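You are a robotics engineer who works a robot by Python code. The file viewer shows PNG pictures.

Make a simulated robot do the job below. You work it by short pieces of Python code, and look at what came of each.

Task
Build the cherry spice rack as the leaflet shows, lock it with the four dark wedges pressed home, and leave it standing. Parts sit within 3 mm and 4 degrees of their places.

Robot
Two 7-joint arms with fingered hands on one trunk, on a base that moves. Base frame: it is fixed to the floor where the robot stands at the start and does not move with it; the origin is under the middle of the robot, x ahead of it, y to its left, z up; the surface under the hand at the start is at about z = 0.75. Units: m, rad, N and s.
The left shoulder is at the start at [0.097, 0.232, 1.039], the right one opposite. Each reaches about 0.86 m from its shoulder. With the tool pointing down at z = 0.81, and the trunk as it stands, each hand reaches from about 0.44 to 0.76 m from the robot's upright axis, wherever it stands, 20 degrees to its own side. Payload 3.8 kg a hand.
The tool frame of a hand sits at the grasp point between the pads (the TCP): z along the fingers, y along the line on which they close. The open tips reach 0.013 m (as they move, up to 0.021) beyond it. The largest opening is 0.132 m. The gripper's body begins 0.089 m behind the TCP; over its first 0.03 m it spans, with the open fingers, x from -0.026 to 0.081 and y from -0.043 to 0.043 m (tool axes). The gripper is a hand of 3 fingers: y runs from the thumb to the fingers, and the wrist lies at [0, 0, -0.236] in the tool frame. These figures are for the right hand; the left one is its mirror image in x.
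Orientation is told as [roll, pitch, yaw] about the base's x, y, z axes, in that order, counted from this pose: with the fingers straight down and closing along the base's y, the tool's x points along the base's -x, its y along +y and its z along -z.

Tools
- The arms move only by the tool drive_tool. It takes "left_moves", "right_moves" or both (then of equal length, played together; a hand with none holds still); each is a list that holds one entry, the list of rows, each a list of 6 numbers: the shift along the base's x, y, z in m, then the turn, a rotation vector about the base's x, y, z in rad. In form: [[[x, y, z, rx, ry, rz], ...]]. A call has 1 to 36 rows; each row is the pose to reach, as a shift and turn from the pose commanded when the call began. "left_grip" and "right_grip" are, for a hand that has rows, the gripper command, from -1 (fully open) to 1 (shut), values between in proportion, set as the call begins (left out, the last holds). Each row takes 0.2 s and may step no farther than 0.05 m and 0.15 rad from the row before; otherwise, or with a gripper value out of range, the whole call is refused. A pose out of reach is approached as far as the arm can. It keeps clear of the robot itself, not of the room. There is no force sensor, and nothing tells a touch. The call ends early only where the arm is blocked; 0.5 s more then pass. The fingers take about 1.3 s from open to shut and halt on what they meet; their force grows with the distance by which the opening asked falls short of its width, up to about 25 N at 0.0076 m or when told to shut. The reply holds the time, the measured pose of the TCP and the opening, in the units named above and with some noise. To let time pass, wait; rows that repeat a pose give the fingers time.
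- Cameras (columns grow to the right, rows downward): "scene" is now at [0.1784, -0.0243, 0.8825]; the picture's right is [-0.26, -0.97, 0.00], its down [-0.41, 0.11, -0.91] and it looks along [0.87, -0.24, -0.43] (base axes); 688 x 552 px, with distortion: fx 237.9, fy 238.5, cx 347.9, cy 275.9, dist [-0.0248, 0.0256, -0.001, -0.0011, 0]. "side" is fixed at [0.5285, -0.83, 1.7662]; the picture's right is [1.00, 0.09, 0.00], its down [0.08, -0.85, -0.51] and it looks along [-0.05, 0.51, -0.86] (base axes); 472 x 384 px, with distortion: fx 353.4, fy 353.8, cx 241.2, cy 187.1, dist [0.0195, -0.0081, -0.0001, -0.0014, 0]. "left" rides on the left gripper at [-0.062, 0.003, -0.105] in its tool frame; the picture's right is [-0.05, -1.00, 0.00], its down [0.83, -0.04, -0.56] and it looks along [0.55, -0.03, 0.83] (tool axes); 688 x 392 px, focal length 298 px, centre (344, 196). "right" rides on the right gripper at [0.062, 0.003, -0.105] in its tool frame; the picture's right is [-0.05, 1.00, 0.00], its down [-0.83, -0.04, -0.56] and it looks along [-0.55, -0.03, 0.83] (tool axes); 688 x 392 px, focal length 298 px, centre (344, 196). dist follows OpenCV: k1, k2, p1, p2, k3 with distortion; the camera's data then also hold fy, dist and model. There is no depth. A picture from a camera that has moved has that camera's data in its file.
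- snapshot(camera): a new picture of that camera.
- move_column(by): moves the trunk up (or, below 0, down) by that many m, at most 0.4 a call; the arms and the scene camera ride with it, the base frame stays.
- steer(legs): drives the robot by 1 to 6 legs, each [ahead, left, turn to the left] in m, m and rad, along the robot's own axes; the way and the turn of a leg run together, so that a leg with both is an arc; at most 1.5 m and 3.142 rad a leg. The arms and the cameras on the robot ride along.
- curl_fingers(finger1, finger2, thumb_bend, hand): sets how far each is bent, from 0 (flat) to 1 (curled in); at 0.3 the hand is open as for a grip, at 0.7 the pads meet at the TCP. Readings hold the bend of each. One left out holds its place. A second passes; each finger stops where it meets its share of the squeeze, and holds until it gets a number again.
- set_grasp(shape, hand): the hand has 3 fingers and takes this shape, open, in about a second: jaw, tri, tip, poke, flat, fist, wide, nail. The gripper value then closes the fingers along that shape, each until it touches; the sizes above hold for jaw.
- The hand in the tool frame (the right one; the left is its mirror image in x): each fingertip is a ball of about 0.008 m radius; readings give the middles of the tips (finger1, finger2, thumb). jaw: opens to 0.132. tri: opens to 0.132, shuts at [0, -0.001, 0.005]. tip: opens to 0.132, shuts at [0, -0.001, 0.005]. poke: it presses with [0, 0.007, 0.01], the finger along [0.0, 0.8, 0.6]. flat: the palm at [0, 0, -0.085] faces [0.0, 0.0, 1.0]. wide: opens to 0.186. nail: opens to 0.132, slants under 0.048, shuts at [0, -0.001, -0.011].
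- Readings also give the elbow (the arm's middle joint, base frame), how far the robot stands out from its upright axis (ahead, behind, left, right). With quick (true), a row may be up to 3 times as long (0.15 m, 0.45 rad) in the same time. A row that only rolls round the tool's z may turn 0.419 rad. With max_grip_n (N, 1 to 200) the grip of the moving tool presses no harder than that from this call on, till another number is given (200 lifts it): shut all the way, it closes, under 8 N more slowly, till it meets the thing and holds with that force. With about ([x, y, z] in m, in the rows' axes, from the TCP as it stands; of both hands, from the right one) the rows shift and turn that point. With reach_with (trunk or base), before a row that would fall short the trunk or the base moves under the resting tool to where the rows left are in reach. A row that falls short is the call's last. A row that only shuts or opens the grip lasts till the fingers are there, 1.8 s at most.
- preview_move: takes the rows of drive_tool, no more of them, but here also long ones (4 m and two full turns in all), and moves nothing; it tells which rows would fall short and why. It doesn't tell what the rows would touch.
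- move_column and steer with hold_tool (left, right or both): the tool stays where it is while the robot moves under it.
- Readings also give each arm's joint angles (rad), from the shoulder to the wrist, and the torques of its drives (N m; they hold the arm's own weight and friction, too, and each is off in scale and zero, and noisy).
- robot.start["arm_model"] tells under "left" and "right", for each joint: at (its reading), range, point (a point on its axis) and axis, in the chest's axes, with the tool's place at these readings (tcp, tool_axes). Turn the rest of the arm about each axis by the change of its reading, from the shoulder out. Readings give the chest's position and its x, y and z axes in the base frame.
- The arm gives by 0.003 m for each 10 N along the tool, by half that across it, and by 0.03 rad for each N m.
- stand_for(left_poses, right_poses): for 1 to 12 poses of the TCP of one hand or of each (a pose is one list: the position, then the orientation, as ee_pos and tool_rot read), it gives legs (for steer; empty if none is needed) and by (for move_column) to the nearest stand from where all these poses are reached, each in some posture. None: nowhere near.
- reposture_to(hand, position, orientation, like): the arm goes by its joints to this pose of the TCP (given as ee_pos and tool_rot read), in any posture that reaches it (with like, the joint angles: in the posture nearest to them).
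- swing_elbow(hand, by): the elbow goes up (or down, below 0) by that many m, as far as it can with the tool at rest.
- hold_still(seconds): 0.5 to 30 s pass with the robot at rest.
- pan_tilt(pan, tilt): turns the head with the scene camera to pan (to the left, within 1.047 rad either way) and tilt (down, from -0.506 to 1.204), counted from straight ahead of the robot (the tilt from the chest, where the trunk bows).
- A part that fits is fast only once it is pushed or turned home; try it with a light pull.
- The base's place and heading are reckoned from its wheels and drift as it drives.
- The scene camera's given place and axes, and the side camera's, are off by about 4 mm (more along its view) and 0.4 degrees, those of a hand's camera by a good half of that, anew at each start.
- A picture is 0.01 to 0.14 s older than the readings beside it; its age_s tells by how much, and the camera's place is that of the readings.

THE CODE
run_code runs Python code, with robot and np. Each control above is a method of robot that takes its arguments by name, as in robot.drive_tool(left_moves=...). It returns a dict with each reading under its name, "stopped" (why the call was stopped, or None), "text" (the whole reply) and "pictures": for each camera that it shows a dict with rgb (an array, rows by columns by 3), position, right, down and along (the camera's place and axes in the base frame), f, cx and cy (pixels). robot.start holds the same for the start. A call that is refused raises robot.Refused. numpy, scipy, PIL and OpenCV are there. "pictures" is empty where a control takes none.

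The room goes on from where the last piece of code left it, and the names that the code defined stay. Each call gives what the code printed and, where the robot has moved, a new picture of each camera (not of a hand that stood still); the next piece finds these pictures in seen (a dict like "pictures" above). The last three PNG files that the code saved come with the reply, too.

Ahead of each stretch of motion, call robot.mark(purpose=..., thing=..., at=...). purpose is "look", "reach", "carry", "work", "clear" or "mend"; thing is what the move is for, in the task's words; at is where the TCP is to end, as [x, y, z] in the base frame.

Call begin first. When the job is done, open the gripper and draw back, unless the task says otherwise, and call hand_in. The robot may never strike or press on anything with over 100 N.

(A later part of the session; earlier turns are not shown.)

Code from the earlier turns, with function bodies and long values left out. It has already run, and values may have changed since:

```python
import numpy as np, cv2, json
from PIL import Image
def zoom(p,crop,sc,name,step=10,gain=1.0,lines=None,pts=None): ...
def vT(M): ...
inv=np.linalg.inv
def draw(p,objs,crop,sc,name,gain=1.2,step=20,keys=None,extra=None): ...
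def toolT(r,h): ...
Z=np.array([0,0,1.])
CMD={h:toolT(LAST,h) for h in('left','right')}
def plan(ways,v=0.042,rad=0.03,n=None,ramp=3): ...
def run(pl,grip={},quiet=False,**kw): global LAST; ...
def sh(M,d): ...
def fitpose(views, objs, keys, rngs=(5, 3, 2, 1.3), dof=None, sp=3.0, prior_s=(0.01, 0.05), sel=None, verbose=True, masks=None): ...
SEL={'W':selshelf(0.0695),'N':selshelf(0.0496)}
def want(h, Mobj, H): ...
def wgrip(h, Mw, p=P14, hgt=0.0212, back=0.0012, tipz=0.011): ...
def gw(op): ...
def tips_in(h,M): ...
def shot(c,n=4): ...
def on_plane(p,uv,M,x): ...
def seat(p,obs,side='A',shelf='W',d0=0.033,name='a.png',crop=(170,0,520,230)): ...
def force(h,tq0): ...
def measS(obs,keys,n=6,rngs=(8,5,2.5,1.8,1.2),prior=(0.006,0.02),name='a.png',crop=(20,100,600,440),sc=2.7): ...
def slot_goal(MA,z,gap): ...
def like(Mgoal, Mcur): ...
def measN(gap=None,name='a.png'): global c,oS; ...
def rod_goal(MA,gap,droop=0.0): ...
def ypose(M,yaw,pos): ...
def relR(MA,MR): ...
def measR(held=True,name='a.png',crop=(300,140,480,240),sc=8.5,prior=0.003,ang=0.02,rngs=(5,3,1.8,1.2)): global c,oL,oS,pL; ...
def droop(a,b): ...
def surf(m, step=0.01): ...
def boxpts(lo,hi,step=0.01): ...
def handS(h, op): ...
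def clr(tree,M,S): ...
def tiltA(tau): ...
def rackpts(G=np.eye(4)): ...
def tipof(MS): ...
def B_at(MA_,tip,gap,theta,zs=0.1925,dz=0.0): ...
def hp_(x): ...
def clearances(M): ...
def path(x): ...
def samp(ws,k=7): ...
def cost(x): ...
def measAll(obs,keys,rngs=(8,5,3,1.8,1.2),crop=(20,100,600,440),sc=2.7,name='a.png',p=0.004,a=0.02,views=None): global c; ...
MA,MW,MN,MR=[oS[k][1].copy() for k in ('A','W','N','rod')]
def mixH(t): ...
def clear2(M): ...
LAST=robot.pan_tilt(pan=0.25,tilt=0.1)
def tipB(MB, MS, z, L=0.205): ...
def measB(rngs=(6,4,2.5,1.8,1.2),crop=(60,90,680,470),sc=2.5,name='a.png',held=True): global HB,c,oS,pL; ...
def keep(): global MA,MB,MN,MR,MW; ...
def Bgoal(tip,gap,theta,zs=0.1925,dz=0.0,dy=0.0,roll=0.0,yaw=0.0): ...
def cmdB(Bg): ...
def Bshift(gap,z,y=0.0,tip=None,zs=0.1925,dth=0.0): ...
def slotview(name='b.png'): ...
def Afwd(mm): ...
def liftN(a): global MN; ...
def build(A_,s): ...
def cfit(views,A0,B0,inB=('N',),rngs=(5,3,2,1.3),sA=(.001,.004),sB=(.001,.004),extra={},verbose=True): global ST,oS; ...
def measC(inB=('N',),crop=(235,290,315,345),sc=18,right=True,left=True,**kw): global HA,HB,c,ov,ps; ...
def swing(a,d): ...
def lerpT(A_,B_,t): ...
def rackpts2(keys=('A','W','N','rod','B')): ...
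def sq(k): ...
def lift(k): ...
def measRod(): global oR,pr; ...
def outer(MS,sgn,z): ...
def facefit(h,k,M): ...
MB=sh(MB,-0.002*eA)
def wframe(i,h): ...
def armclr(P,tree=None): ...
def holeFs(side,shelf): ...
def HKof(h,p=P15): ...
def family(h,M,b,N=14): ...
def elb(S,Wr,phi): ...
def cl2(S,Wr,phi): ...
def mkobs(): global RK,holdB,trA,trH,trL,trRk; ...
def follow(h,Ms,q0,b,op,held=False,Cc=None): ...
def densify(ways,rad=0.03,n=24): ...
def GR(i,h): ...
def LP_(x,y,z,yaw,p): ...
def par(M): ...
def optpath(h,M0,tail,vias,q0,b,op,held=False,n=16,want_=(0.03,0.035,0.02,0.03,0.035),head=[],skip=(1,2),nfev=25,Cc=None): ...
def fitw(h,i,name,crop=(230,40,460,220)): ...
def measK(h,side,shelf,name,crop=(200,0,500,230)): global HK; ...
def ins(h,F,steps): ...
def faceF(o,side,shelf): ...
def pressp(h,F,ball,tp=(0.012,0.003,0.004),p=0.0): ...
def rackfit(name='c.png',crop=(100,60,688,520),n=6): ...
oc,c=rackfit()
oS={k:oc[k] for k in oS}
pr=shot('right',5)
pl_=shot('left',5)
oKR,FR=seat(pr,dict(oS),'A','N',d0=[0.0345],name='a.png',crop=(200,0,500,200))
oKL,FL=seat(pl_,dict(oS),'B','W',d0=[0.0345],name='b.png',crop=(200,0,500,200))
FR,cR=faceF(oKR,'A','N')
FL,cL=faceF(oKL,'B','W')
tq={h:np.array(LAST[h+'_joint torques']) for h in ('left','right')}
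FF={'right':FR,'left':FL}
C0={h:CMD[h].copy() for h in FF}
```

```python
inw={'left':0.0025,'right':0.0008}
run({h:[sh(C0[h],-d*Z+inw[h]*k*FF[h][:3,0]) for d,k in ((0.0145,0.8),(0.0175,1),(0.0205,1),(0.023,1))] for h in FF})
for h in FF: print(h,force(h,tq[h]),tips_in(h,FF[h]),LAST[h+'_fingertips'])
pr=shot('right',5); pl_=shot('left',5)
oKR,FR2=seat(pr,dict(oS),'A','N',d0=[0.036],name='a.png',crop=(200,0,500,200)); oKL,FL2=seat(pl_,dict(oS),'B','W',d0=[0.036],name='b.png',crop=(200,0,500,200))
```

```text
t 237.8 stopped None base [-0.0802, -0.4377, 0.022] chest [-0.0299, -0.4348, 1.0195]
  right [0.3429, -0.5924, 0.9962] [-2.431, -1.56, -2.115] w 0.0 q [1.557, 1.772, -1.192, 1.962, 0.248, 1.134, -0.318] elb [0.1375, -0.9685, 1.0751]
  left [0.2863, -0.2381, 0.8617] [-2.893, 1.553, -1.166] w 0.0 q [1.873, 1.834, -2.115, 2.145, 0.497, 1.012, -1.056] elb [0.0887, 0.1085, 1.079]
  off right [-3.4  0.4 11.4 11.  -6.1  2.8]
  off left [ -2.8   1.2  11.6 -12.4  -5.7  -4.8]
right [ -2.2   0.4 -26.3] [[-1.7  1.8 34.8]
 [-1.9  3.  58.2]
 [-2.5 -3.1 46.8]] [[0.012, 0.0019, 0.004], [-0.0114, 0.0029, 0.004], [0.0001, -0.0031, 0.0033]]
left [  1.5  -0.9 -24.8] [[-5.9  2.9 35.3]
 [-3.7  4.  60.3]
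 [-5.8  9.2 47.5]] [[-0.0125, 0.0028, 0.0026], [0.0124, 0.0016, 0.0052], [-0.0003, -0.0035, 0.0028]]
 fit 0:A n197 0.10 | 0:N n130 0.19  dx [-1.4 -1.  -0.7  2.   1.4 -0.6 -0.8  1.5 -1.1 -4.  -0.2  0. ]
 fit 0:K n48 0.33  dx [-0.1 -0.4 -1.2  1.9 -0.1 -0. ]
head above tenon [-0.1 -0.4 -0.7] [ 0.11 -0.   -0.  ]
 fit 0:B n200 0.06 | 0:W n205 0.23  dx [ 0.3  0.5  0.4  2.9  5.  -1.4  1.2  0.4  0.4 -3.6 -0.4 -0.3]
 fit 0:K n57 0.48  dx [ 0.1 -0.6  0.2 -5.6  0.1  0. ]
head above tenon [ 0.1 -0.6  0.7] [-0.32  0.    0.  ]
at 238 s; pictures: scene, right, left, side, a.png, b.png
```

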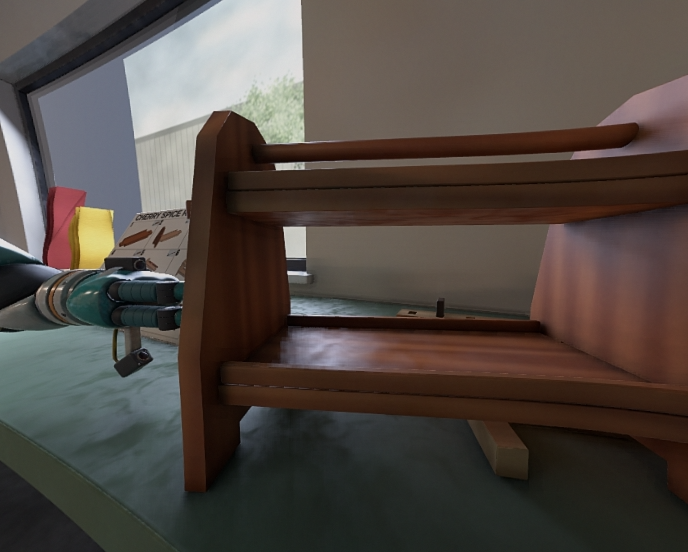

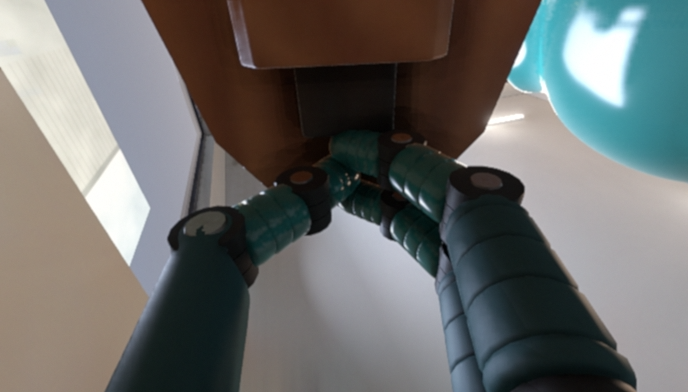

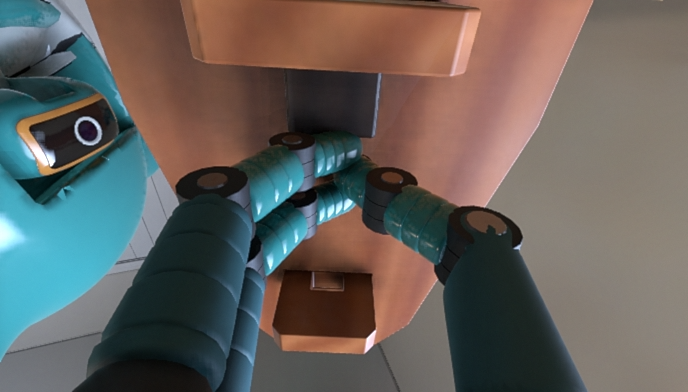

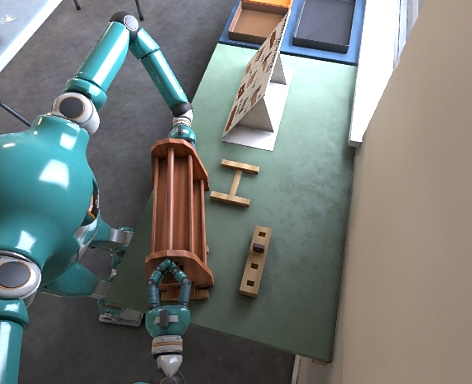

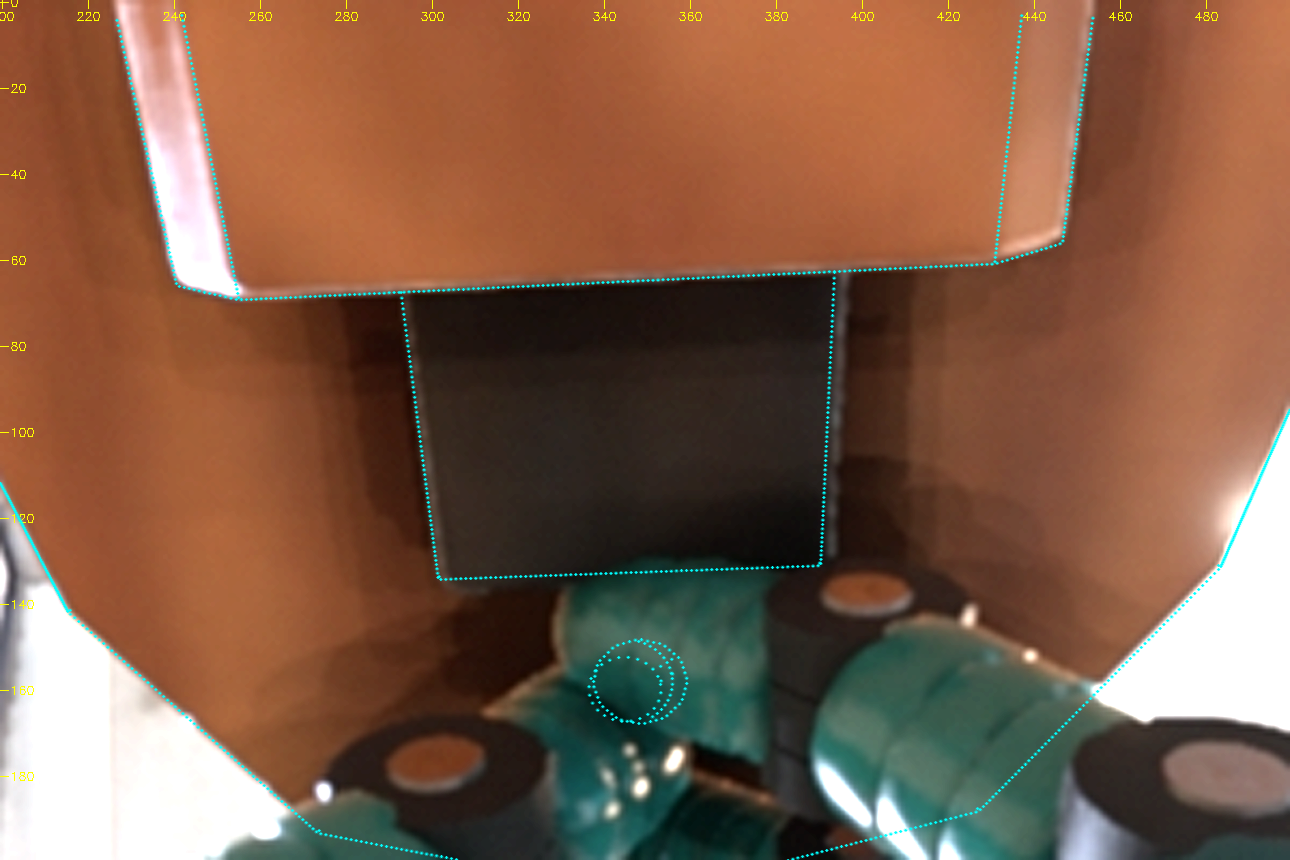

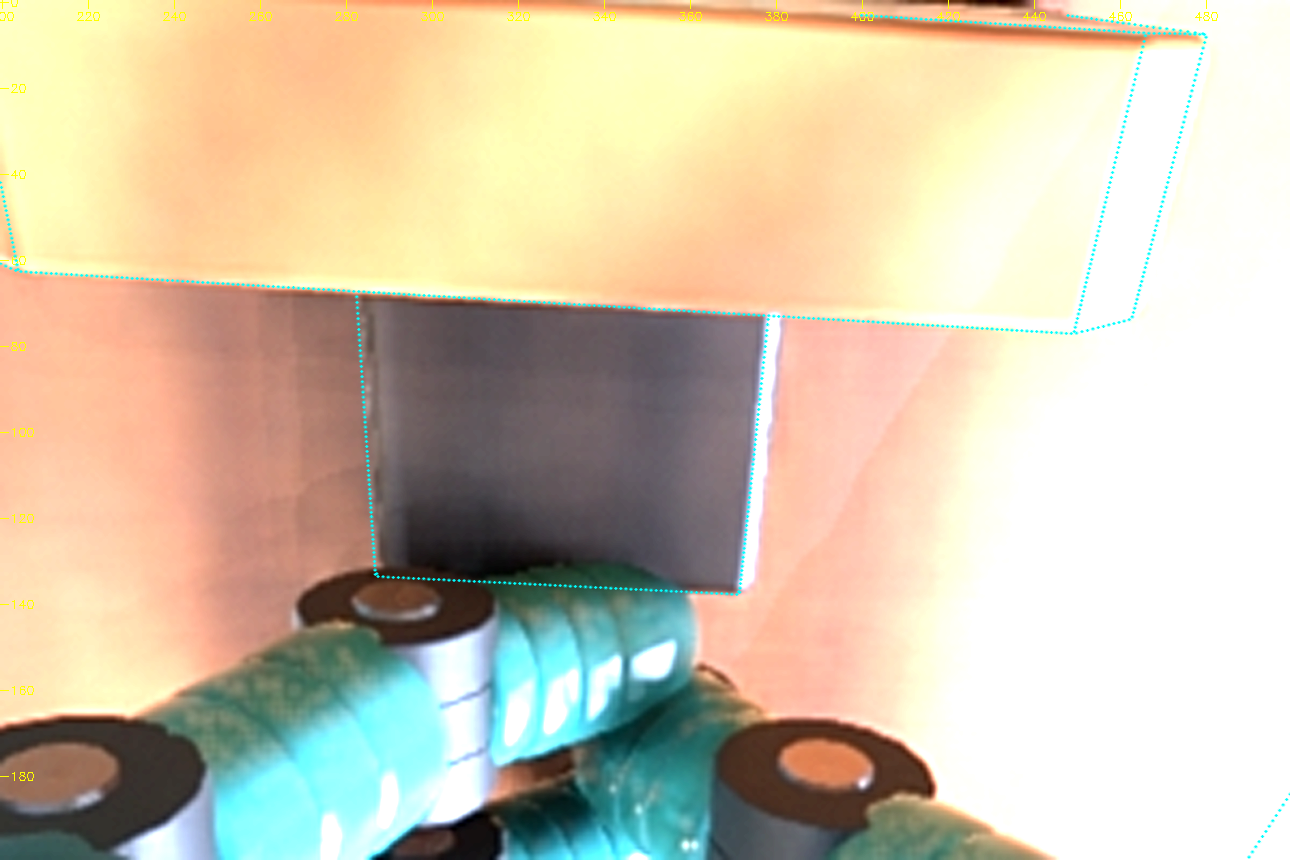

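```python
pr25,pl25=pr,pl_
run({h:[sh(C0[h],-d*Z+inw[h]*FF[h][:3,0]) for d in (0.025,0.0265)] for h in FF})
for h in FF: print(h,force(h,tq[h]),tips_in(h,FF[h])[0])
pr=shot('right',5); pl_=shot('left',5)
oKR,FR2=seat(pr,dict(oS),'A','N',d0=[0.036],name='a.png',crop=(200,0,500,200)); oKL,FL2=seat(pl_,dict(oS),'B','W',d0=[0.036],name='b.png',crop=(200,0,500,200))
```

```text
t 238.4 stopped None base [-0.0802, -0.4377, 0.022] chest [-0.0304, -0.4348, 1.0195]
  right [0.3425, -0.5922, 0.9961] [-2.486, -1.557, -2.06] w 0.0 q [1.553, 1.768, -1.192, 1.962, 0.251, 1.136, -0.323] elb [0.1328, -0.9691, 1.0716]
  left [0.286, -0.2382, 0.8615] [-2.89, 1.543, -1.163] w 0.0 q [1.866, 1.827, -2.114, 2.14, 0.504, 1.021, -1.065] elb [0.091, 0.1102, 1.0757]
  off right [-3.8  0.6 14.8 13.9 -7.   2.8]
  off left [ -3.1   1.1  14.9 -21.5  -9.7  -4.8]
right [ -1.6   1.  -32.5] [-1.4  2.1 34.8]
left [  0.1   0.1 -33.2] [-5.8  3.  35.2]
 fit 0:A n201 0.10 | 0:N n133 0.17  dx [-1.3 -1.1 -0.7  1.   0.5 -0.3 -0.7  1.4 -1.  -4.  -0.2  0.1]
 fit 0:K n51 0.53  dx [-0.1  0.7  0.1  0.1 -0.  -0. ]
head above tenon [-0.1  0.7  0.6] [ 0.01 -0.   -0.  ]
 fit 0:B n200 0.06 | 0:W n207 0.22  dx [-0.   0.5  0.4  1.5  8.3 -1.   1.   0.6  0.4 -5.   0.2 -0.4]
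 fit 0:K n52 0.29  dx [ 0.1 -0.6  0.4 -5.   0.1  0. ]
head above tenon [ 0.1 -0.6  0.9] [-0.29  0.01  0.  ]
at 238 s; pictures: scene, right, side, a.png, b.png
```

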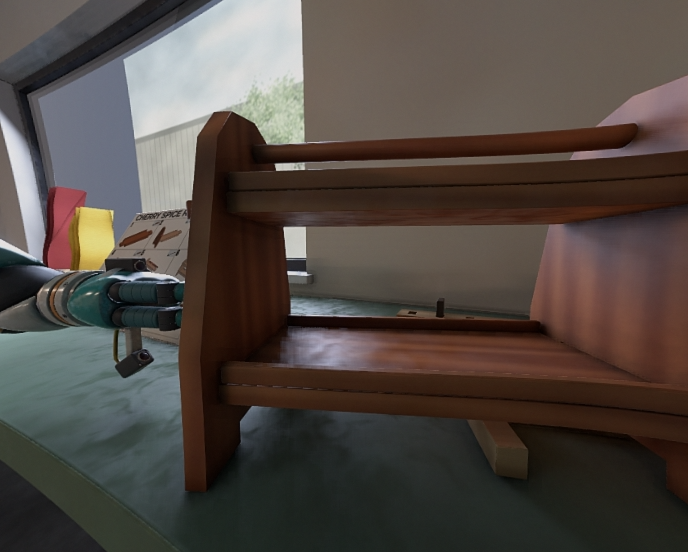

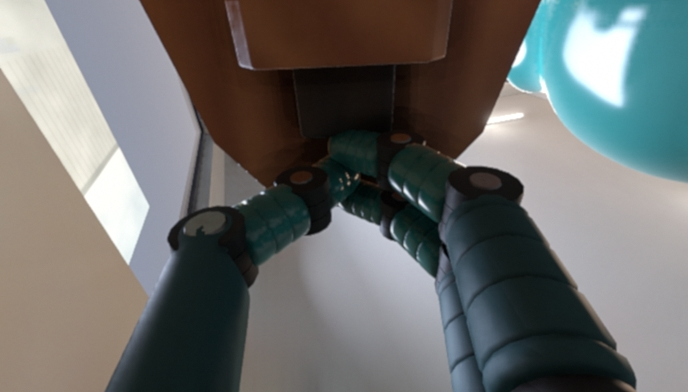

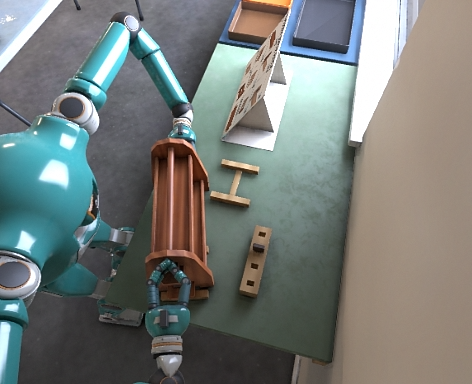

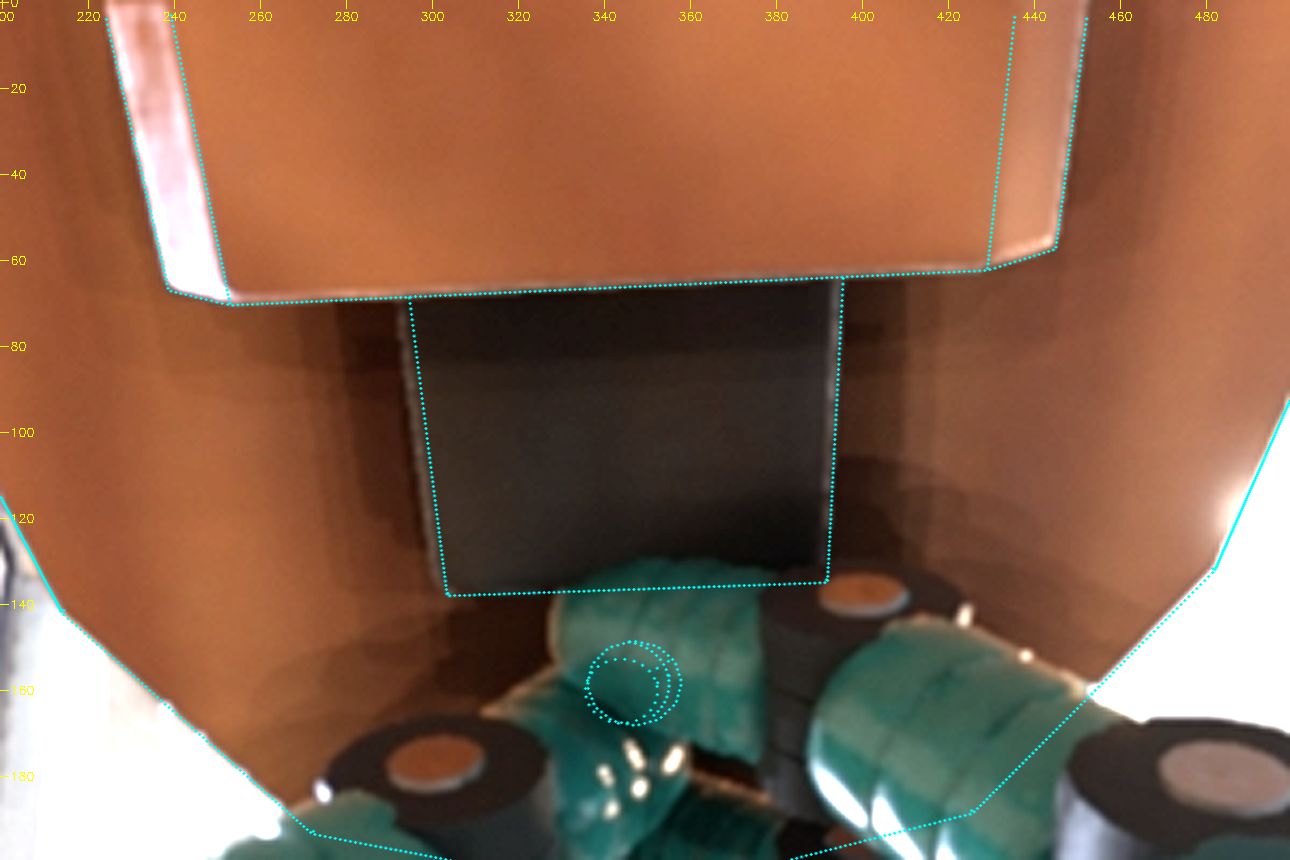

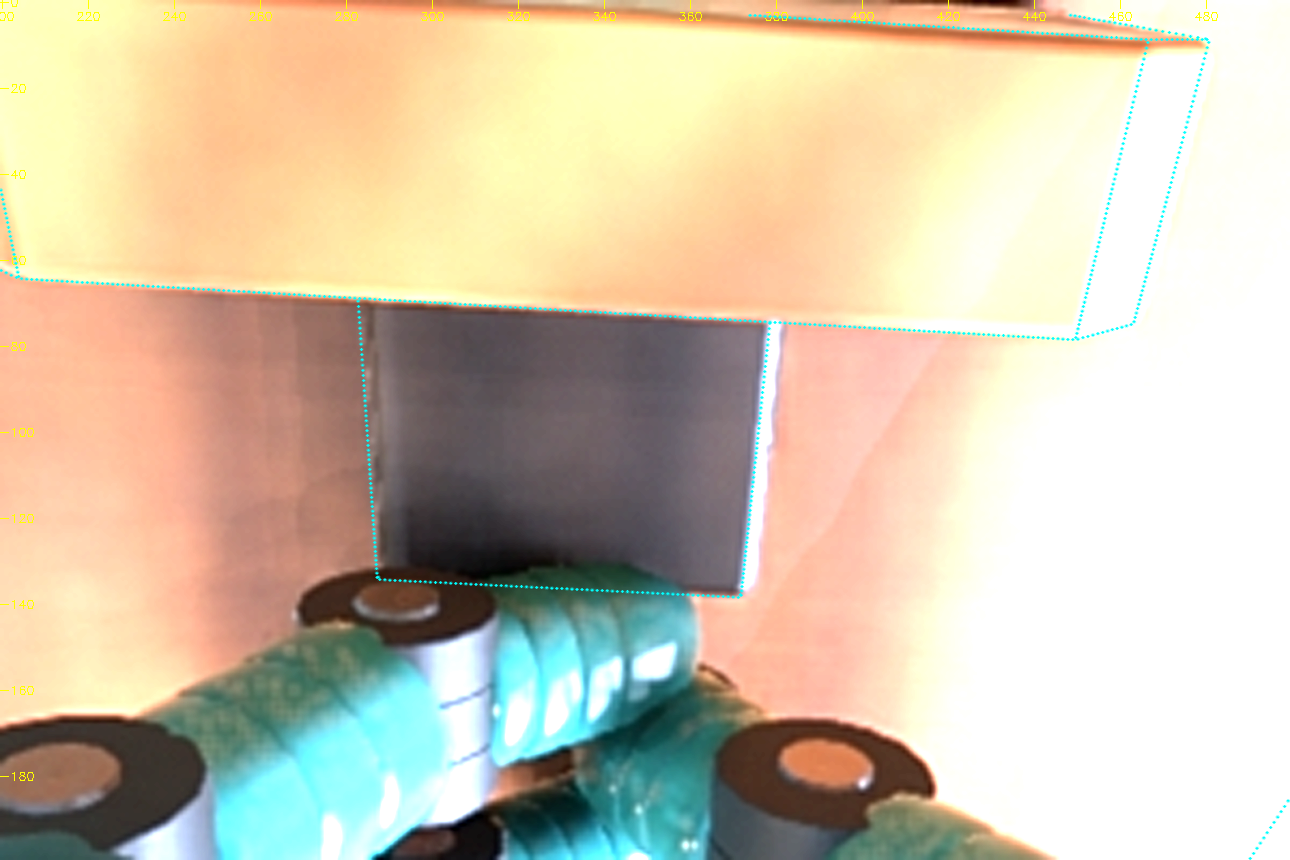

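```python
def pullp(h,F,back=0.004,hgt=0.022): return wgrip(h,F,p=0.05,hgt=hgt,back=back,tipz=0.0052)
robot.mark(purpose='reach',thing='two wedges, for a light pull',at=[float(v) for v in pullp('left',FL)[:3,3]])
bk={'left':0.011,'right':0.014}
run({h:[sh(C0[h],-0.016*Z+0.5*inw[h]*FF[h][:3,0]),sh(C0[h],-0.007*Z),sh(C0[h],-0.005*Z-bk[h]*0.7*FF[h][:3,0]),sh(C0[h],-0.008*Z-bk[h]*FF[h][:3,0])] for h in FF},quiet=True)
pl=plan({h:[pullp(h,FF[h],back=0.0175,hgt=0.024)] for h in FF},n=5,ramp=1)
run(pl,grip={h:gw(0.046) for h in FF})
pr=shot('right',5); pl_=shot('left',5)
oKR,_=seat(pr,dict(oS),'A','N',d0=[0.036],name='a.png',crop=(200,0,500,230)); oKL,_=seat(pl_,dict(oS),'B','W',d0=[0.036],name='b.png',crop=(200,0,500,230))
FR3,cR=faceF(oKR,'A','N'); FL3,cL=faceF(oKL,'B','W'); print(cR,cL,(vT(inv(FR)@FR3)*1000).round(1),(vT(inv(FL)@FL3)*1000).round(1))
print(tips_in('right',FR3),tips_in('left',FL3))
```

```text
t 241.1 stopped None base [-0.0803, -0.4377, 0.022] chest [-0.0284, -0.4355, 1.0181]
  right [0.344, -0.6093, 0.972] [0.02, -1.521, 1.725] w 0.0466 q [1.525, 1.78, -1.19, 1.925, 0.182, 1.18, -0.305] elb [0.1331, -0.9704, 1.0697]
  left [0.2772, -0.2242, 0.838] [0.051, 1.527, 1.793] w 0.0456 q [1.82, 1.864, -2.114, 2.143, 0.445, 0.991, -1.059] elb [0.077, 0.1114, 1.0791]
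  off right [-1.9 -0.3 -1.6  0.6  0.3 -2.6]
  off left [-1.   1.1 -0.2 -5.6  0.5 -3.2]
 fit 0:A n208 0.09 | 0:N n125 0.28  dx [-1.1 -1.5 -3.   0.1  0.1  0.2 -1.4  1.9 -3.4 -3.2 -0.8 -0.1]
 fit 0:K n60 0.40  dx [-0.  -0.6 -0.8 -2.1 -0.  -0. ]
head above tenon [-0.  -0.6 -0.3] [-0.12 -0.   -0.  ]
 fit 0:B n315 0.07 | 0:W n212 0.47  dx [ 0.4 -0.4 -0.2  2.6  5.6 -1.3  1.  -0.7  0.2 -3.7 -1.3  0.4]
 fit 0:K n93 0.28  dx [ 0.4 -0.2 -0.1 17.6  0.4 -0.1]
head above tenon [ 0.4 -0.2  0.4] [ 1.01  0.02 -0.01]
[ 0.016 -0.     0.199] [ 0.013 -0.     0.066] [ 1.4  2.  -2.6  1.3 -0.5 -0.1] [-1.4  0.3  1.5  1.6 -1.1  0.3]
[[-19.5  30.6  13.5]
 [-18.3  31.4  37.2]
 [-19.7 -33.1  25.1]] [[-18.  -32.6  10.4]
 [-16.9 -31.1  34.3]
 [-18.2  31.4  22.4]]
at 241 s; pictures: scene, right, left, side, a.png, b.png
```

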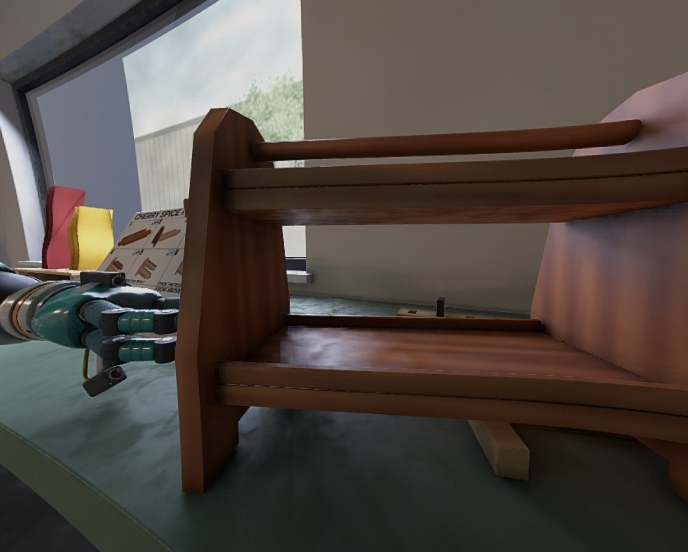

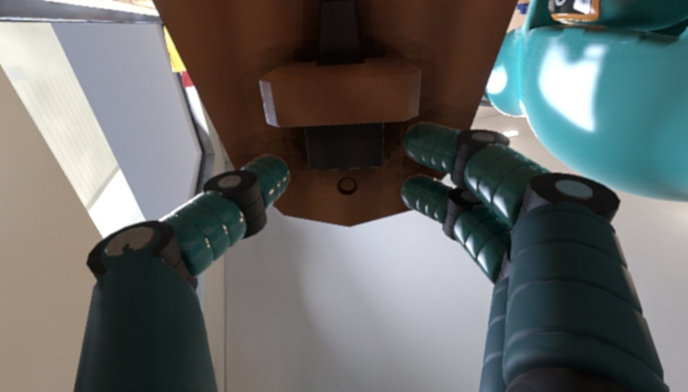

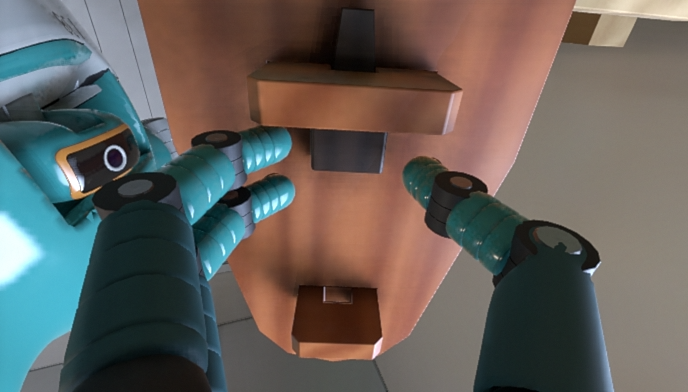

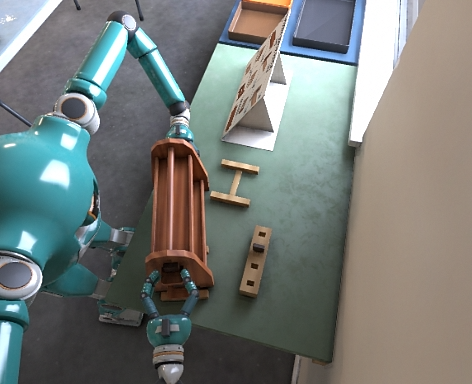

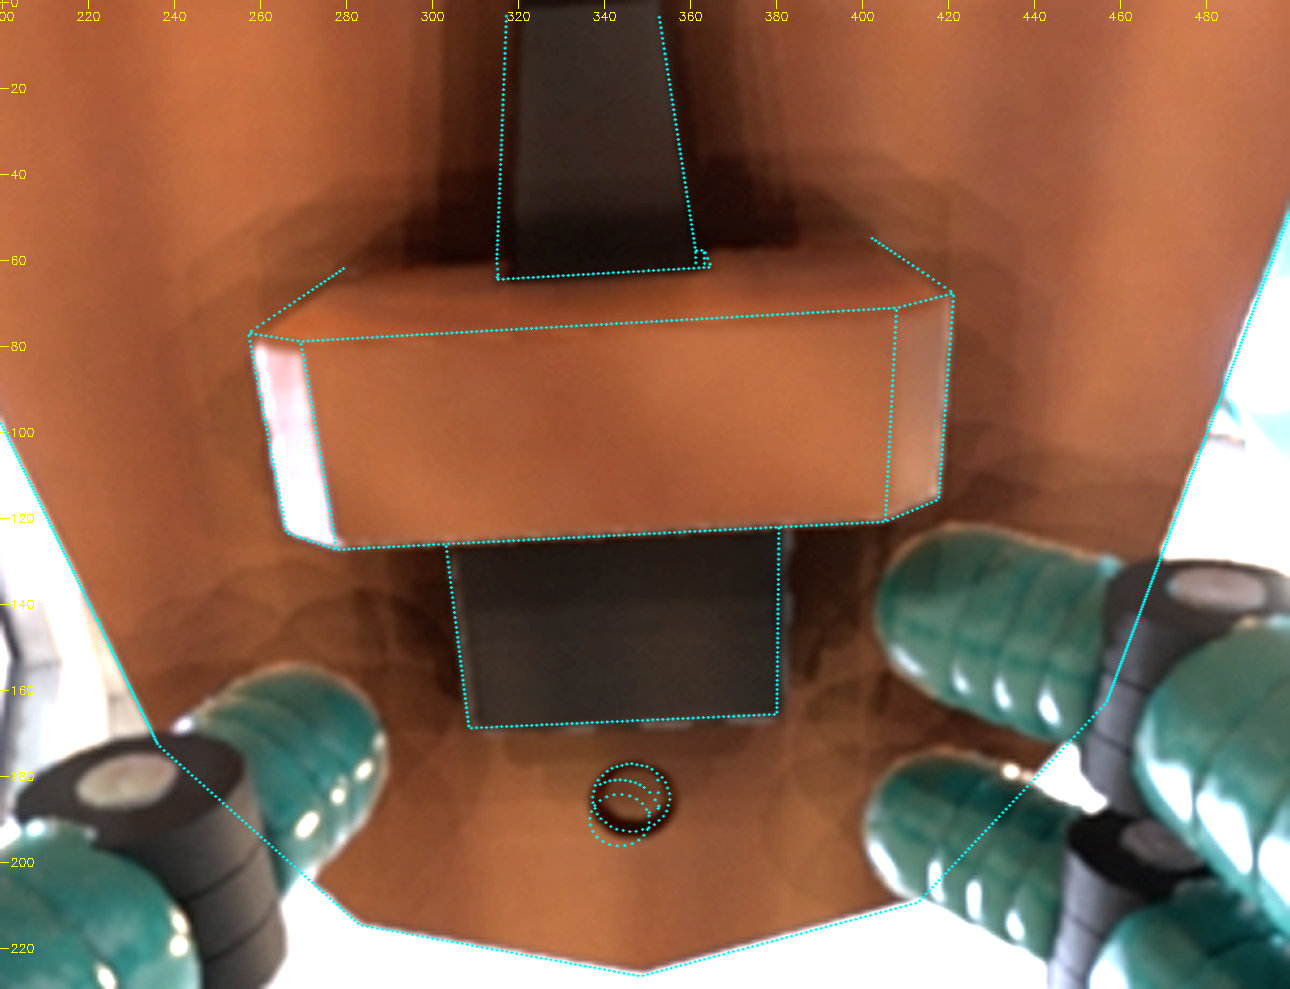

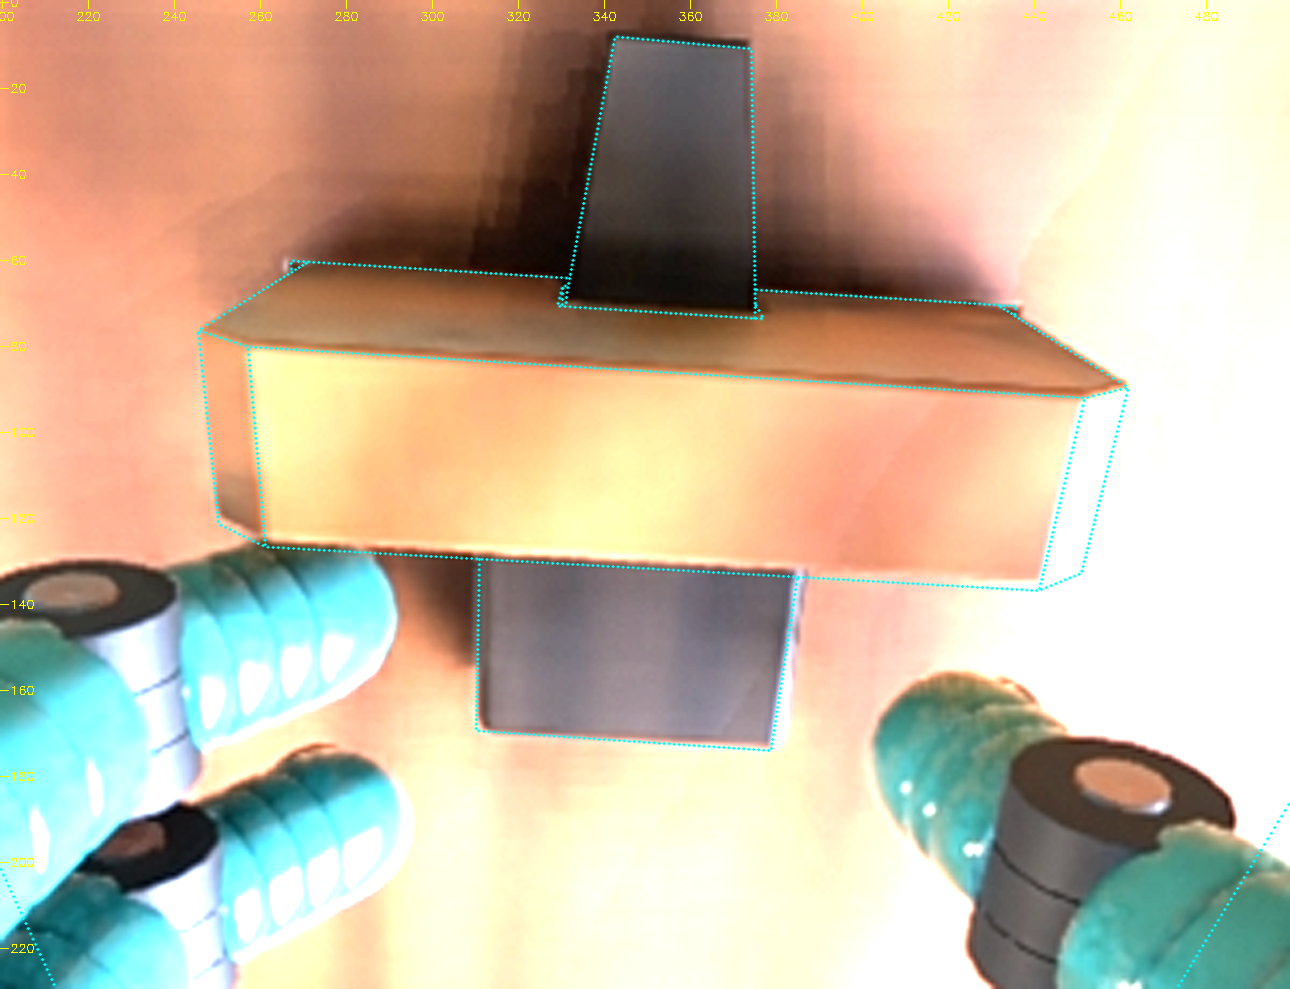

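```python
FF={'right':lerpT(FR,FR3,0.75),'left':lerpT(FL,FL3,0.75)}
def wantH(h,M): return want(h,M,np.eye(4))
G={h:wantH(h,wgrip(h,FF[h],p=0.07,hgt=0.0228,back=0.0038,tipz=0.0052)) for h in FF}
run(plan({h:[G[h]] for h in FF},n=3,ramp=1),quiet=True)
print(tips_in('right',FF['right']),tips_in('left',FF['left']))
run({h:[CMD[h].copy()] for h in FF},grip={h:1 for h in FF},max_grip_n=12)
print(tips_in('right',FF['right']),tips_in('left',FF['left']))
P0={h:shot(h,5) for h in FF}; tq={h:np.array(LAST[h+'_joint torques']) for h in FF}; M0_={h:toolT(LAST,h) for h in FF}; oc0,c0=rackfit(None)
```

```text
[[ -4.   30.3  14.1]
 [ -2.2  31.   37.7]
 [ -3.6 -33.4  25.8]] [[ -3.7 -29.9   9.1]
 [ -1.9 -28.6  33. ]
 [ -4.1  34.   21.6]]
t 243.9 stopped None base [-0.0802, -0.4377, 0.022] chest [-0.0283, -0.4355, 1.0181]
  right [0.3423, -0.594, 0.9735] [0.0, -1.5, 1.75] w 0.0294 q [1.538, 1.768, -1.178, 1.96, 0.157, 1.124, -0.281] elb [0.1353, -0.9694, 1.0701]
  left [0.2813, -0.2391, 0.8378] [-0.034, 1.498, 1.716] w 0.0295 q [1.833, 1.859, -2.093, 2.183, 0.457, 0.913, -1.056] elb [0.0787, 0.114, 1.0777]
  off right [-1.5  0.6  1.3  0.2 -1.5 -0.1]
  off left [-0.3 -0.3 -0.6 -0.8 -0.8  1.2]
[[ -4.8  22.8  13.9]
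 [ -2.9  21.2  38.5]
 [ -4.6 -23.4  25.7]] [[ -3.1 -23.6   9.9]
 [ -1.3 -21.6  33.8]
 [ -4.1  22.1  22. ]]
 fit 0:A n131 0.17 | 0:W n748 0.58 | 0:N n750 0.24 | 0:rod n271 0.29 | 0:B n323 0.28  dx [ 0.1 -0.1  0.1 -0.4  0.1 -0.4]
A [-0.067 -0.107  0.074] B [ 0.065 -0.084  0.118]
at 244 s; pictures: scene, right, left, side
```

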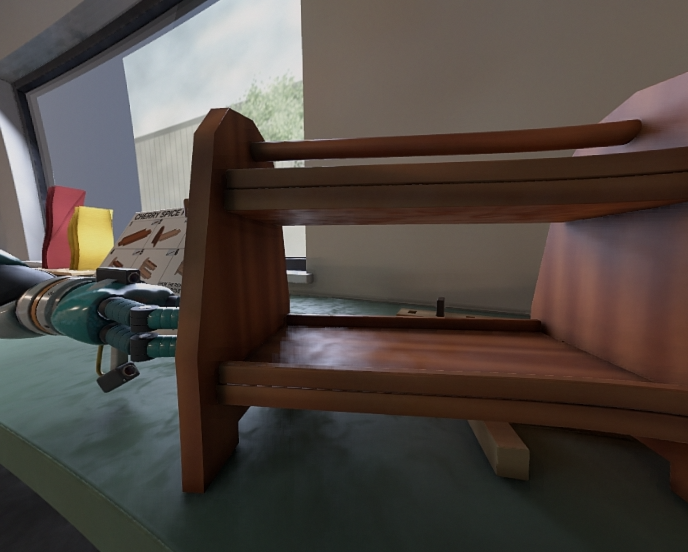

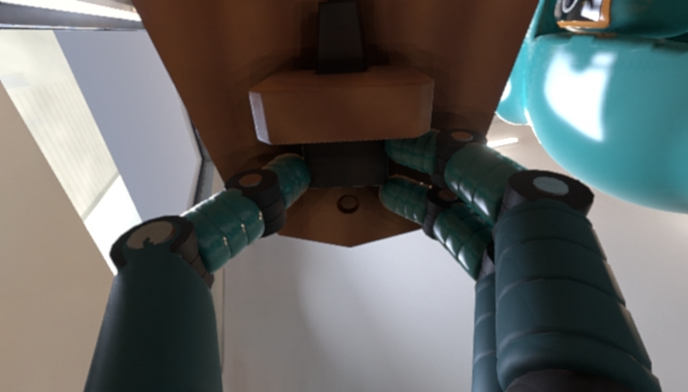

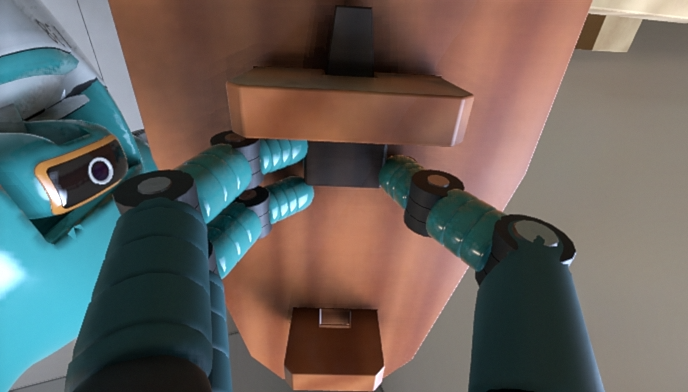

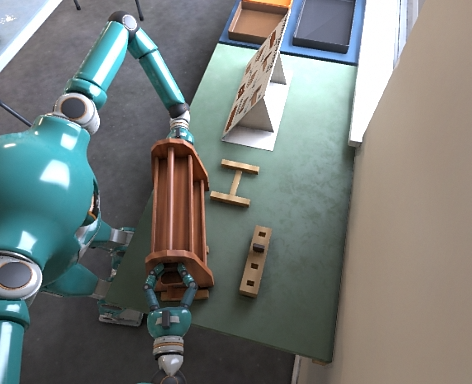

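```python
C1={h:CMD[h].copy() for h in FF}
robot.mark(purpose='work',thing='light pull on the two wedges',at=[float(v) for v in CMD['left'][:3,3]+0.004*Z])
run({h:[sh(C1[h],d*Z) for d in (0.002,0.004)] for h in FF})
P1={h:shot(h,5) for h in FF}
for h in FF: print(h,force(h,tq[h]),(toolT(LAST,h)[:3,3]-M0_[h][:3,3])*1000)
oc1,c1=rackfit(None)
def pair(h,name,crop=(220,0,490,220)):
    a=zoom(P0[h],crop,2.6,None,step=20,gain=2.5 if h=='right' else 1.4); b=zoom(P1[h],crop,2.6,None,step=20,gain=2.5 if h=='right' else 1.4); Image.fromarray(np.hstack([a,b])).save(name)
pair('right','a.png'); pair('left','b.png')
```

```text
t 244.8 stopped None base [-0.0802, -0.4377, 0.022] chest [-0.0265, -0.4349, 1.0183]
  right [0.3433, -0.5953, 0.9767] [0.041, -1.497, 1.709] w 0.0267 q [1.543, 1.772, -1.175, 1.962, 0.157, 1.124, -0.269] elb [0.132, -0.9672, 1.0726]
  left [0.2828, -0.2394, 0.8402] [0.034, 1.494, 1.783] w 0.028 q [1.838, 1.868, -2.086, 2.187, 0.447, 0.906, -1.031] elb [0.075, 0.112, 1.0804]
  off right [-0.5 -0.7  0.5 -3.2  0.9 -0.2]
  off left [ 1.2 -0.6 -2.2  2.2  4.9  0.4]
right [-0.2 -1.5  7.3] [ 1.  -1.3  3.2]
left [ 0.1 -1.   4.7] [ 1.5 -0.3  2.4]
 fit 0:A n131 0.25 | 0:W n745 0.57 | 0:N n733 0.29 | 0:rod n272 0.37 | 0:B n326 0.27  dx [ 0.1 -0.6  0.5  0.8 -1.3 -4.3]
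A [-0.602 -0.227  0.47 ] B [0.73  0.003 0.056]
at 245 s; pictures: scene, left, side, a.png, b.png
```

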